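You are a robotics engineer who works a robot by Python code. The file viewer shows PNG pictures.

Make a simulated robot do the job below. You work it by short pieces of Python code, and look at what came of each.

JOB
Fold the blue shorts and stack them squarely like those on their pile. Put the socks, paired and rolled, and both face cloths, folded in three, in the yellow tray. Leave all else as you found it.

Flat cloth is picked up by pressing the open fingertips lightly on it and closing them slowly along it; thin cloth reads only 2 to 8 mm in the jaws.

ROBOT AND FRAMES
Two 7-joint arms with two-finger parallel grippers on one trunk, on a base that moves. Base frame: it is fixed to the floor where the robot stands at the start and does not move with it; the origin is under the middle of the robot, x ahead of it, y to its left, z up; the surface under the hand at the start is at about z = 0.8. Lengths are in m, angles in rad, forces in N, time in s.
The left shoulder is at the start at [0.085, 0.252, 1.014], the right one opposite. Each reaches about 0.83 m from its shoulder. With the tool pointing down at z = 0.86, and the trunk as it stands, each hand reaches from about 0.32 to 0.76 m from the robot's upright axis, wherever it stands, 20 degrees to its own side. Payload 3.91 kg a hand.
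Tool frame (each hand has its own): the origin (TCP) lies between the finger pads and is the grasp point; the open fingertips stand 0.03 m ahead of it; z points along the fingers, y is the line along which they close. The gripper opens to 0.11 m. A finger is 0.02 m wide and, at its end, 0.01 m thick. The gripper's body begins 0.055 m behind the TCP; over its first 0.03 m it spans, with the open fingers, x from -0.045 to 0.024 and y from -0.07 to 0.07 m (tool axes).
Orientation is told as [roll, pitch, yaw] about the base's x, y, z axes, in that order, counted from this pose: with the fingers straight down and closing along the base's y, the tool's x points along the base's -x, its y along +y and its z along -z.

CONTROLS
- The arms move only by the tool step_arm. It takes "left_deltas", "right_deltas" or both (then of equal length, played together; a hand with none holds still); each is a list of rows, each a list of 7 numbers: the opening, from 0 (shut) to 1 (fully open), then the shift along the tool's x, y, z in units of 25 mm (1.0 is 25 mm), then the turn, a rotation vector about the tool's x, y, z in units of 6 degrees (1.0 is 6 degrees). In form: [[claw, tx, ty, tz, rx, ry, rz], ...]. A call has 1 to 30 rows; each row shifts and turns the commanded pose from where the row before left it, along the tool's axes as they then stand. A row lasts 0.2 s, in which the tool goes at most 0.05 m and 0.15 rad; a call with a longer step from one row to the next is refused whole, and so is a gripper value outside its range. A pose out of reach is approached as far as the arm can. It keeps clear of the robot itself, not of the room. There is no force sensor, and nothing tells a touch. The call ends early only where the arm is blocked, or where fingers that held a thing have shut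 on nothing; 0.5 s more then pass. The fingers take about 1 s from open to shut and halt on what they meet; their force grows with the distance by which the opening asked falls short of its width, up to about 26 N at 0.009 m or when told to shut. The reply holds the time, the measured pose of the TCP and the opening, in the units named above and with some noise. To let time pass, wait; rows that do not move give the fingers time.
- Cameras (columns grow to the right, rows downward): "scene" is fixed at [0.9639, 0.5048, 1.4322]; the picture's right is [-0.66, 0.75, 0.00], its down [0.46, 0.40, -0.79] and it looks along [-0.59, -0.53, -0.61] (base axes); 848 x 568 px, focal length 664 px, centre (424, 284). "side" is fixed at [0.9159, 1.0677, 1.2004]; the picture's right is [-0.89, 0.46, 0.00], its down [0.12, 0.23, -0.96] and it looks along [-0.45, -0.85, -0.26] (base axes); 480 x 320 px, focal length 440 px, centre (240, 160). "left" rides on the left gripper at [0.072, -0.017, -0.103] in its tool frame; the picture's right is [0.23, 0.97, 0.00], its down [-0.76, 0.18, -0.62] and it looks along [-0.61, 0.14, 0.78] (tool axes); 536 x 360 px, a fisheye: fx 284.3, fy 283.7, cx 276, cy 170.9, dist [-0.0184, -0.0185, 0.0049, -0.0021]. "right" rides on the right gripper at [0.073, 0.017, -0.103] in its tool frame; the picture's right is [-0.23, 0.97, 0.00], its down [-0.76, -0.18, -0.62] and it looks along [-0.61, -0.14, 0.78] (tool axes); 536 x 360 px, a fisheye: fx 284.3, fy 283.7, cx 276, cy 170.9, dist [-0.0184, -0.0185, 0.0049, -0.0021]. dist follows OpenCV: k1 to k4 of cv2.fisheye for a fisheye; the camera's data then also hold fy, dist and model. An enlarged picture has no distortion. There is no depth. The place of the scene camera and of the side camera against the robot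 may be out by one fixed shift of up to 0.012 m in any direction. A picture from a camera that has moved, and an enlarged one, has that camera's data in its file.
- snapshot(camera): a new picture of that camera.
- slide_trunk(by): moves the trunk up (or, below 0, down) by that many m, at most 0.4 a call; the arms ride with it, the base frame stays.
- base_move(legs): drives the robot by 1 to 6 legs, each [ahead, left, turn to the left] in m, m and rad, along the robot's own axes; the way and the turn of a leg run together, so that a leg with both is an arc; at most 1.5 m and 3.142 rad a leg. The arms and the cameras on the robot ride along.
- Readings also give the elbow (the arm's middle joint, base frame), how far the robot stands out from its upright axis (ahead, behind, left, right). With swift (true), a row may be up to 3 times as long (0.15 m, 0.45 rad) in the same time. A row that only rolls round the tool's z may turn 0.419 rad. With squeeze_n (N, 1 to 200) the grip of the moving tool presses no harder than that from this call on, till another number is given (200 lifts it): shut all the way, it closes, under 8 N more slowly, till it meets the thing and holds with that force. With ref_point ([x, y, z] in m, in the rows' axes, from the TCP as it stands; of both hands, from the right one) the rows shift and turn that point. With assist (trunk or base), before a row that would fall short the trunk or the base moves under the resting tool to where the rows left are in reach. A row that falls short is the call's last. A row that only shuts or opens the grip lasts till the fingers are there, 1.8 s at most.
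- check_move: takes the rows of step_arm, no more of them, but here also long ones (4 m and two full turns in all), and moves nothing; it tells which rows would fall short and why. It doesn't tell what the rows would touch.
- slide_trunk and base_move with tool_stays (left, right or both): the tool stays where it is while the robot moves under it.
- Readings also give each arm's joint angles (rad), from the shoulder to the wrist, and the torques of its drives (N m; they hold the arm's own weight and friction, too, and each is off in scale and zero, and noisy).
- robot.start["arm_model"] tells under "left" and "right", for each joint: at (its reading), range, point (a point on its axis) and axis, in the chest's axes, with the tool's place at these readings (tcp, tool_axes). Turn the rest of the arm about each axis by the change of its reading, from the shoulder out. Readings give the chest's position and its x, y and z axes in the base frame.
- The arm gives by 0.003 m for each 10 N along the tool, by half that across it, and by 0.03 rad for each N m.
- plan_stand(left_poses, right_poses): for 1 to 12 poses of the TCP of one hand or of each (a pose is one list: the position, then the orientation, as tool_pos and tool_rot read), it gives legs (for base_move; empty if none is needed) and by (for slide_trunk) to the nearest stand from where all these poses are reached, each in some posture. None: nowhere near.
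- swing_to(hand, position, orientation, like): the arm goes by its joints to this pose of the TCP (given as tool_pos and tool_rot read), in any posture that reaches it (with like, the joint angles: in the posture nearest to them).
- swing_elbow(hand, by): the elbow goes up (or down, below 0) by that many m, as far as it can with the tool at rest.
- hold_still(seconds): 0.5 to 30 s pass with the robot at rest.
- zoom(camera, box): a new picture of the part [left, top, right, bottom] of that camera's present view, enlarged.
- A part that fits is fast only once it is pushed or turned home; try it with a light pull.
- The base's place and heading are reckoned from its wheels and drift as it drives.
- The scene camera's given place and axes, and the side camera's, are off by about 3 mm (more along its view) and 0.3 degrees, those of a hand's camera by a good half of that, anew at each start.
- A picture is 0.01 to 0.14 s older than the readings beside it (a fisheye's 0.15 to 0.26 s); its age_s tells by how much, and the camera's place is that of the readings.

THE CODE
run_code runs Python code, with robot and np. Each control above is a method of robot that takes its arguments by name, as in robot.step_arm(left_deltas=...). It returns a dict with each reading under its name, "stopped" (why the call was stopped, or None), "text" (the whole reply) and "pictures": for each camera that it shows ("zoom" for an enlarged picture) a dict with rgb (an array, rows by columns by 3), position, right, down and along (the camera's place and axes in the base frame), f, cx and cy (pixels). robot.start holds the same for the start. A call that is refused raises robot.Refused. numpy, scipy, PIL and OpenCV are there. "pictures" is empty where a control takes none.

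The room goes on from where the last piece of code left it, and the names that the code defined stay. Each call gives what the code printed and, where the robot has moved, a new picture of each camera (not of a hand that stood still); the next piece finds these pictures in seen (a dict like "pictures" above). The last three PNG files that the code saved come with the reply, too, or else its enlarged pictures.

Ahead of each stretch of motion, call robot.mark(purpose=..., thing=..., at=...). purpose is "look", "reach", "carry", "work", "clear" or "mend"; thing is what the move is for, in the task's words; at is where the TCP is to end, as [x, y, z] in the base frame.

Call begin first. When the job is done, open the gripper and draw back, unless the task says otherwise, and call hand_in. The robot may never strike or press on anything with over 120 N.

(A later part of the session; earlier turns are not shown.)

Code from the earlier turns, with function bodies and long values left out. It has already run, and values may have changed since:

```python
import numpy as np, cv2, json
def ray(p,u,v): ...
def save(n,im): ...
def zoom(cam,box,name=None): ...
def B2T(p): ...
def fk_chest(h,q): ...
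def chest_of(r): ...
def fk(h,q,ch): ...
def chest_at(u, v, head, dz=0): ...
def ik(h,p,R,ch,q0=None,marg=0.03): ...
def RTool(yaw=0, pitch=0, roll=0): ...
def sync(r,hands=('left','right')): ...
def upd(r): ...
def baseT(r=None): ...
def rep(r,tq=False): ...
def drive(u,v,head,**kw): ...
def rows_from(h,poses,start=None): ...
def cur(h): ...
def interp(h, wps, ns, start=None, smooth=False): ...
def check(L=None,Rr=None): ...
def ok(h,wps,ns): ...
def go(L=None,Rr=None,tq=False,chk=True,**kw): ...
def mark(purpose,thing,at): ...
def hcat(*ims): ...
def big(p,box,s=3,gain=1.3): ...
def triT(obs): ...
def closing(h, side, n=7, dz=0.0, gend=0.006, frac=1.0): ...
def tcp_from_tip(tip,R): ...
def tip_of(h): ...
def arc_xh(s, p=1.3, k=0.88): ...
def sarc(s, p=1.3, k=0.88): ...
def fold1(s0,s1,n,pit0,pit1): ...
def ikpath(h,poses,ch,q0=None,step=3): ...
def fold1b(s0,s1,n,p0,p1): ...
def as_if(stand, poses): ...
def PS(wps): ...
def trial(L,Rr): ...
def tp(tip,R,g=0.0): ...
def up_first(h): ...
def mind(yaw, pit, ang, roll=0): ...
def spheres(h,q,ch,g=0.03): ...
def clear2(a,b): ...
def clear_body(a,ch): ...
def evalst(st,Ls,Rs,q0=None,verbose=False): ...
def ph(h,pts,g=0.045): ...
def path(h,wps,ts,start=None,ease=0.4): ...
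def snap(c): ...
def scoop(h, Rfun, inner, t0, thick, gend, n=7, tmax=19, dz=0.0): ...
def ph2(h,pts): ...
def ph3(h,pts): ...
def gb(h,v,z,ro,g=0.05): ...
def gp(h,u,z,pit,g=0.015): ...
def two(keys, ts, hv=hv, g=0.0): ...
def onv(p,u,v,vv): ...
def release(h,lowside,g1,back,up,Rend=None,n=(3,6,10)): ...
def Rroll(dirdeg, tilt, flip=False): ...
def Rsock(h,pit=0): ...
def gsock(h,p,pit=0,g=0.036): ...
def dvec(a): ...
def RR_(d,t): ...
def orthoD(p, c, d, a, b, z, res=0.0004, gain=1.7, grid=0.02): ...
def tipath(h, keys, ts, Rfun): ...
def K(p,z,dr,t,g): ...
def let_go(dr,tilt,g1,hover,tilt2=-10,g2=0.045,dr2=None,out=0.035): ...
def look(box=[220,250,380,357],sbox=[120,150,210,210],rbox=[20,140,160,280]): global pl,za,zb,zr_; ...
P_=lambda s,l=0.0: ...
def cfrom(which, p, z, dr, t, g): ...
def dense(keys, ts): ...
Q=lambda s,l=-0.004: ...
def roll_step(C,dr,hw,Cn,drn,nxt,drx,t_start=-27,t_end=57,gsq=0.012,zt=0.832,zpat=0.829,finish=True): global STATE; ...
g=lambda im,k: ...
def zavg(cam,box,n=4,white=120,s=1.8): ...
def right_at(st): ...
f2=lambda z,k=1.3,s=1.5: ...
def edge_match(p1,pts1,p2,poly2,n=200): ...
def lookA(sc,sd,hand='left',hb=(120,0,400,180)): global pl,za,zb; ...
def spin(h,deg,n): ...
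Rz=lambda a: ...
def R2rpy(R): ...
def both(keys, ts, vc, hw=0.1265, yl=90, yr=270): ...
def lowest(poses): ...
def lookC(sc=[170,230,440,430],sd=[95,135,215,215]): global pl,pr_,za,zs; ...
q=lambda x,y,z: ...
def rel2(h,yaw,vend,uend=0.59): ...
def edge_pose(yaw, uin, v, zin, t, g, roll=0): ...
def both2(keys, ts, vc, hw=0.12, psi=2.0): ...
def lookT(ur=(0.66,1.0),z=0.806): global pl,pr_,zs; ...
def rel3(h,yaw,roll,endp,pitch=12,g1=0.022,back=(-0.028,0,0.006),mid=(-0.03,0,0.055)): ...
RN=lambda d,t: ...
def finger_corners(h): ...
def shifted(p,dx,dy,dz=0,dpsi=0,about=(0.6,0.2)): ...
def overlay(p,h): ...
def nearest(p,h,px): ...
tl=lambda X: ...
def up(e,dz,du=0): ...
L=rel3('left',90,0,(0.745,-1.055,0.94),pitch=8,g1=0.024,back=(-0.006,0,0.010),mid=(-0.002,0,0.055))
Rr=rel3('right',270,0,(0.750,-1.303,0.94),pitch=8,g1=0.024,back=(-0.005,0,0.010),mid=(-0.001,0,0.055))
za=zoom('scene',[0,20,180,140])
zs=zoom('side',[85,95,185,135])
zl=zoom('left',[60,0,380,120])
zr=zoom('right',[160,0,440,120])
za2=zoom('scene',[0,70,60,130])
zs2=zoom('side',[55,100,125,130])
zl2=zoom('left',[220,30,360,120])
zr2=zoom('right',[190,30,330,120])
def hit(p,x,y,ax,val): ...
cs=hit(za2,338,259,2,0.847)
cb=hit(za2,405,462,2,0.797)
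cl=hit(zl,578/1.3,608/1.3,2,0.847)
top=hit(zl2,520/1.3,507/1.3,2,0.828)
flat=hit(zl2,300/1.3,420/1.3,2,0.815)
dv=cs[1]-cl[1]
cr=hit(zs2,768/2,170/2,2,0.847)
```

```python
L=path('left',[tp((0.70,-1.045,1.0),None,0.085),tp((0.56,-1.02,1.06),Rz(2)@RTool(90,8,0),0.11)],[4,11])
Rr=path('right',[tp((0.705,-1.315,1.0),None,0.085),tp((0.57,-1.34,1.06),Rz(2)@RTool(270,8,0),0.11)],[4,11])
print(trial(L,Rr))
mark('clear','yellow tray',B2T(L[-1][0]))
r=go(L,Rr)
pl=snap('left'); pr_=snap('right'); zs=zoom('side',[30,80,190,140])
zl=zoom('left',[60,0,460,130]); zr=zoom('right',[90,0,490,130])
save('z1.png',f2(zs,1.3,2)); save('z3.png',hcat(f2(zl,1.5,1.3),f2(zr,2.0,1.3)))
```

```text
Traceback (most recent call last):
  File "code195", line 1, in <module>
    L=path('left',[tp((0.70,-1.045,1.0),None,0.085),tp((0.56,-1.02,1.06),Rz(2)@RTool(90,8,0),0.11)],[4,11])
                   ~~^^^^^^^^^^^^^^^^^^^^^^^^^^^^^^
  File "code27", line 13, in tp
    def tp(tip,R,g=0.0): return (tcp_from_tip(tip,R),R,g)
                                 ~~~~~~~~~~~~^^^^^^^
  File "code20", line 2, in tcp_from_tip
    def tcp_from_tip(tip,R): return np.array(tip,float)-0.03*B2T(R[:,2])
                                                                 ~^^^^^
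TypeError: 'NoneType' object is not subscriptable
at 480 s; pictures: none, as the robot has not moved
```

```python
RL=Rz(2)@RTool(90,8,0); RR_=Rz(2)@RTool(270,8,0)
L=path('left',[tp((0.70,-1.045,1.0),RL,0.085),tp((0.56,-1.02,1.06),RL,0.11)],[4,11])
Rr=path('right',[tp((0.705,-1.315,1.0),RR_,0.085),tp((0.57,-1.34,1.06),RR_,0.11)],[4,11])
print(trial(L,Rr))
mark('clear','yellow tray',B2T(L[-1][0]))
r=go(L,Rr)
pl=snap('left'); pr_=snap('right'); zs=zoom('side',[30,80,190,140])
zl=zoom('left',[60,0,460,130]); zr=zoom('right',[90,0,490,130])
save('z1.png',f2(zs,1.3,2)); save('z3.png',hcat(f2(zl,1.5,1.3),f2(zr,2.0,1.3)))
```

```text
left hand would fall short: row 11 (row 11: the arm would meet the robot's body; short by 0.01 m and 0.0 rad; the last pose is in reach with the trunk moved by 0.05 m; with assist the robot looks for a place from which the rows are in reach)
right hand would fall short: row 10, 11 (row 10: the arm would meet the robot's body; short by 0.005 m and 0.0 rad; the last pose is in reach with the trunk moved by 0.05 m; with assist the robot looks for a place from which the rows are in reach)
NOT MOVED (chunk 0): left hand would fall short: row 11 (row 11: the arm would meet the robot's body; short by 0.01 m and 0.0 rad; the last pose is in reach with the trunk moved by 0.05 m; with assist the robot looks for a place from which the rows are in reach)
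right hand would fall short: row 10, 11 (row 10: the arm would meet the robot's body; short by 0.005 m and 0.0 rad; the last pose is in reach with the trunk moved by 0.05 m; with assist the robot looks for a place from which the rows are in reach)
at 480 s; pictures: scene, side, z1.png, z3.png
```

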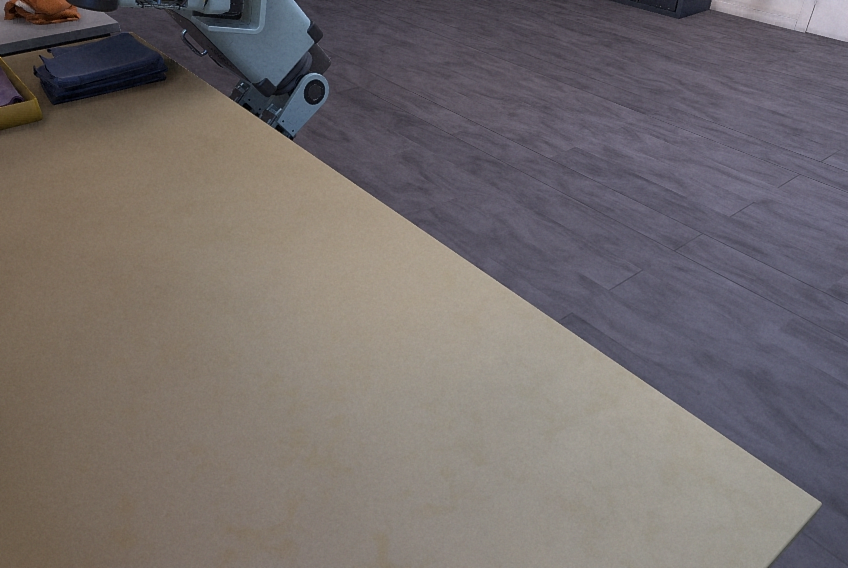

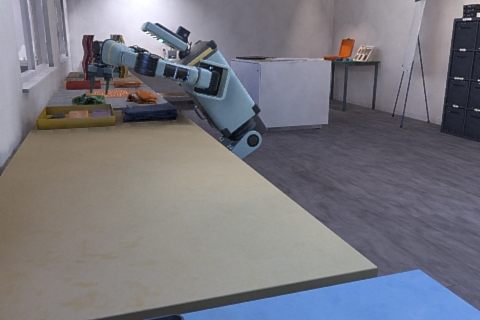

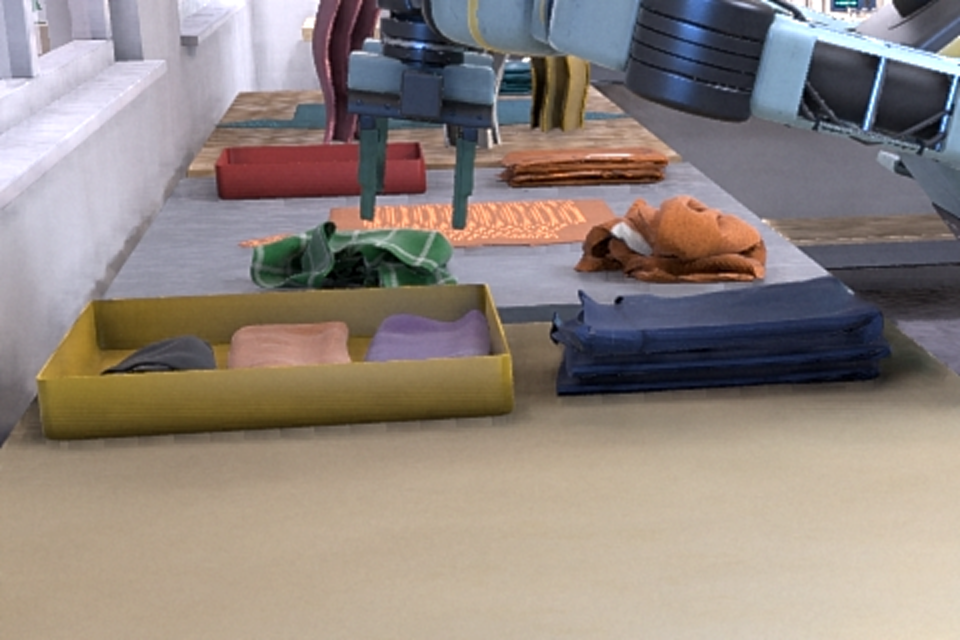

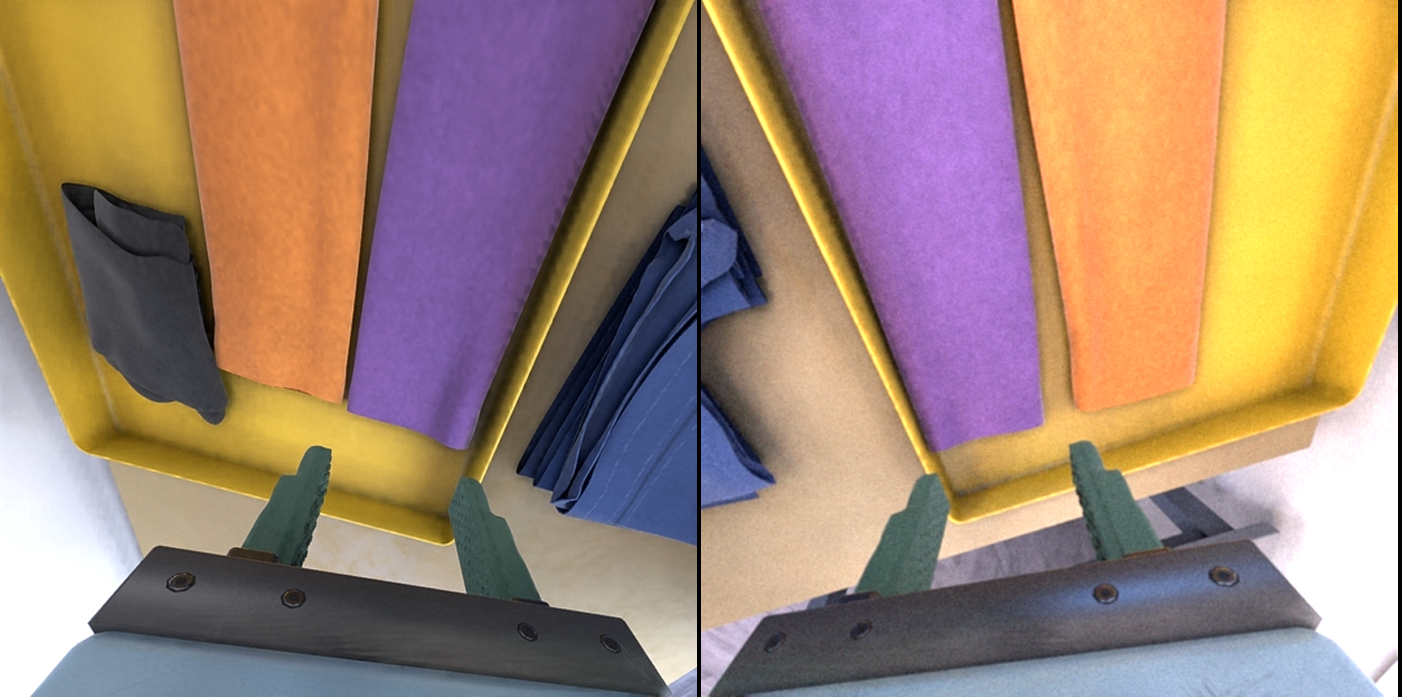

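```python
L=path('left',[tp((0.725,-1.04,1.0),RL,0.085),tp((0.65,-0.99,1.06),RL,0.11)],[4,9])
Rr=path('right',[tp((0.73,-1.32,1.0),RR_,0.085),tp((0.665,-1.37,1.06),RR_,0.11)],[4,9])
print(trial(L,Rr))
mark('clear','yellow tray',B2T(L[-1][0]))
r=go(L,Rr)
pl=snap('left'); pr_=snap('right'); zs=zoom('side',[30,80,190,140]); za=zoom('scene',[0,20,180,140])
zl=zoom('left',[60,0,500,130]); zr=zoom('right',[50,0,490,130])
save('z1.png',f2(zs,1.3,2)); save('z2.png',f2(za,1.7,1.0)); save('z3.png',hcat(f2(zl,1.5,1.3),f2(zr,2.0,1.3)))
```

```text
every row is in reach
t=482.5 stop=None base=[ 0.141  -1.1972  2.4115] chest=[ 0.212 -1.199  1.024]
 l T=[ 0.6458 -0.9896  1.0902] gap=0.1099 err(mm)=[-0.   0.5  0.5] rot=0.2 q=[ 2.64  0.64 -1.38  1.63 -1.28  1.92 -0.51]
 r T=[ 0.6606 -1.3691  1.0902] gap=0.1095 err(mm)=[-0.2  1.   0.5] rot=0.4 q=[ 2.74  0.64 -1.52  1.63 -1.22  1.84 -0.52]
at 482 s; pictures: scene, right, left, side, z1.png, z2.png, z3.png
```

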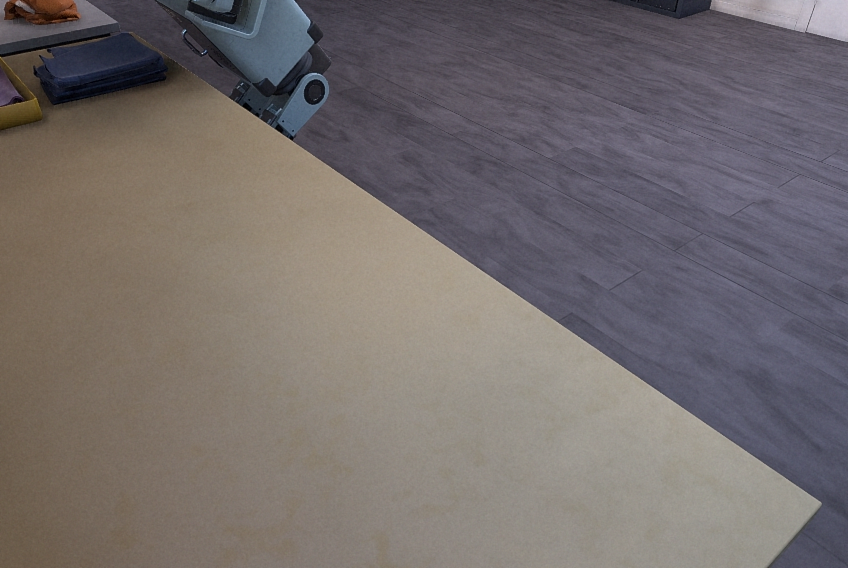

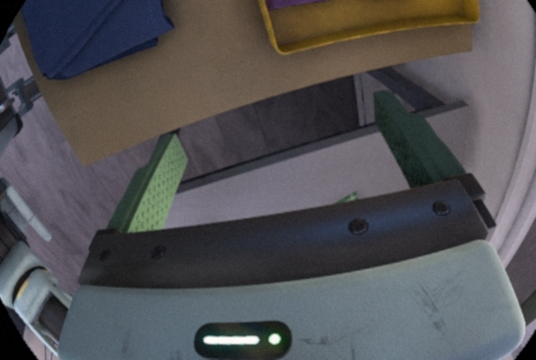

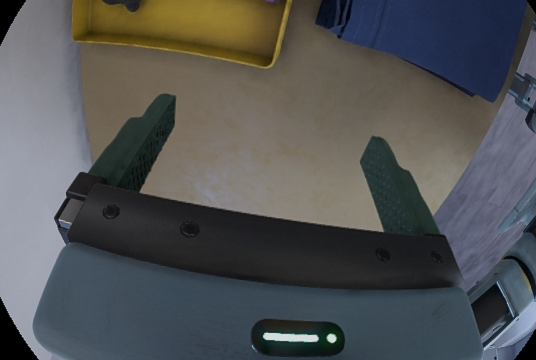

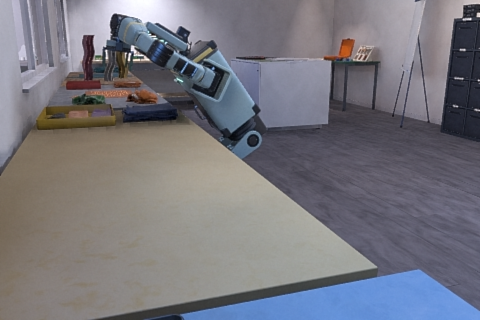

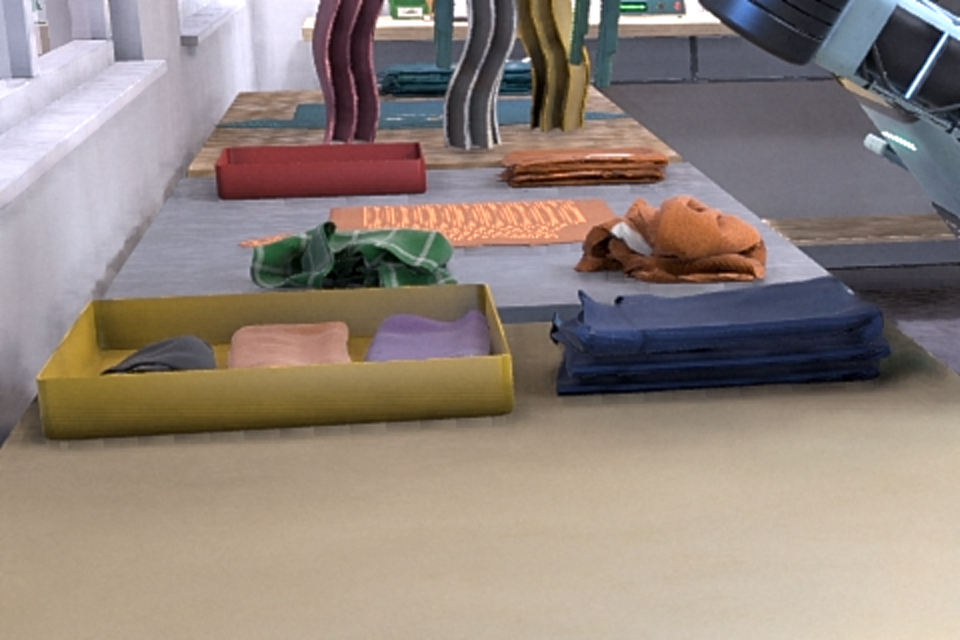

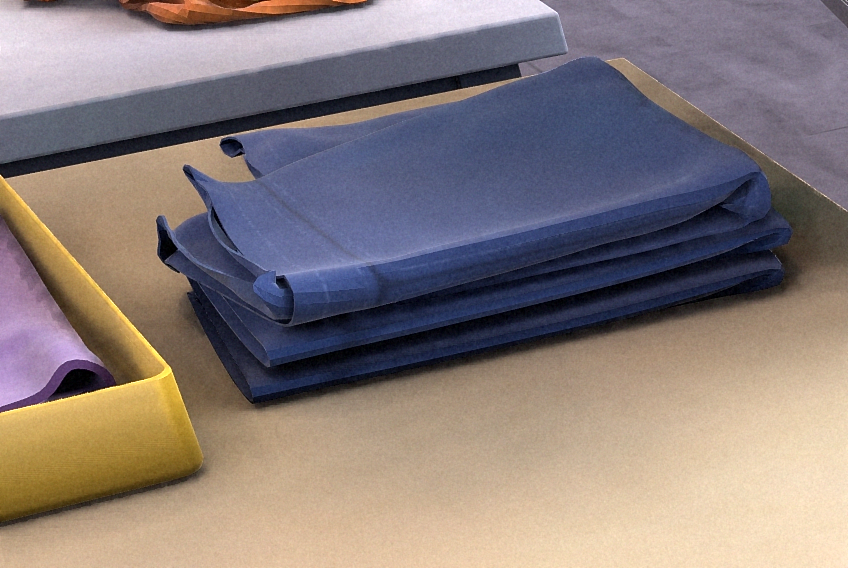

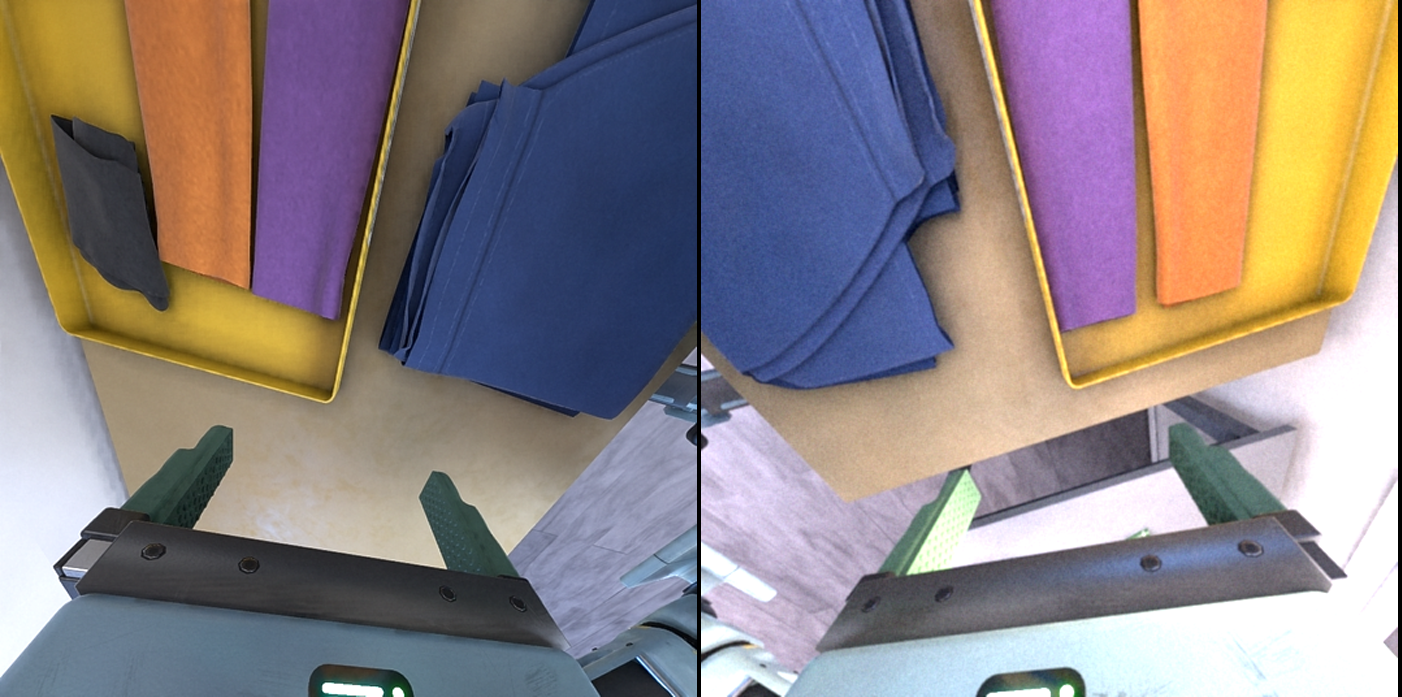

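Request:
hand_in()

```text
Handed in.
```

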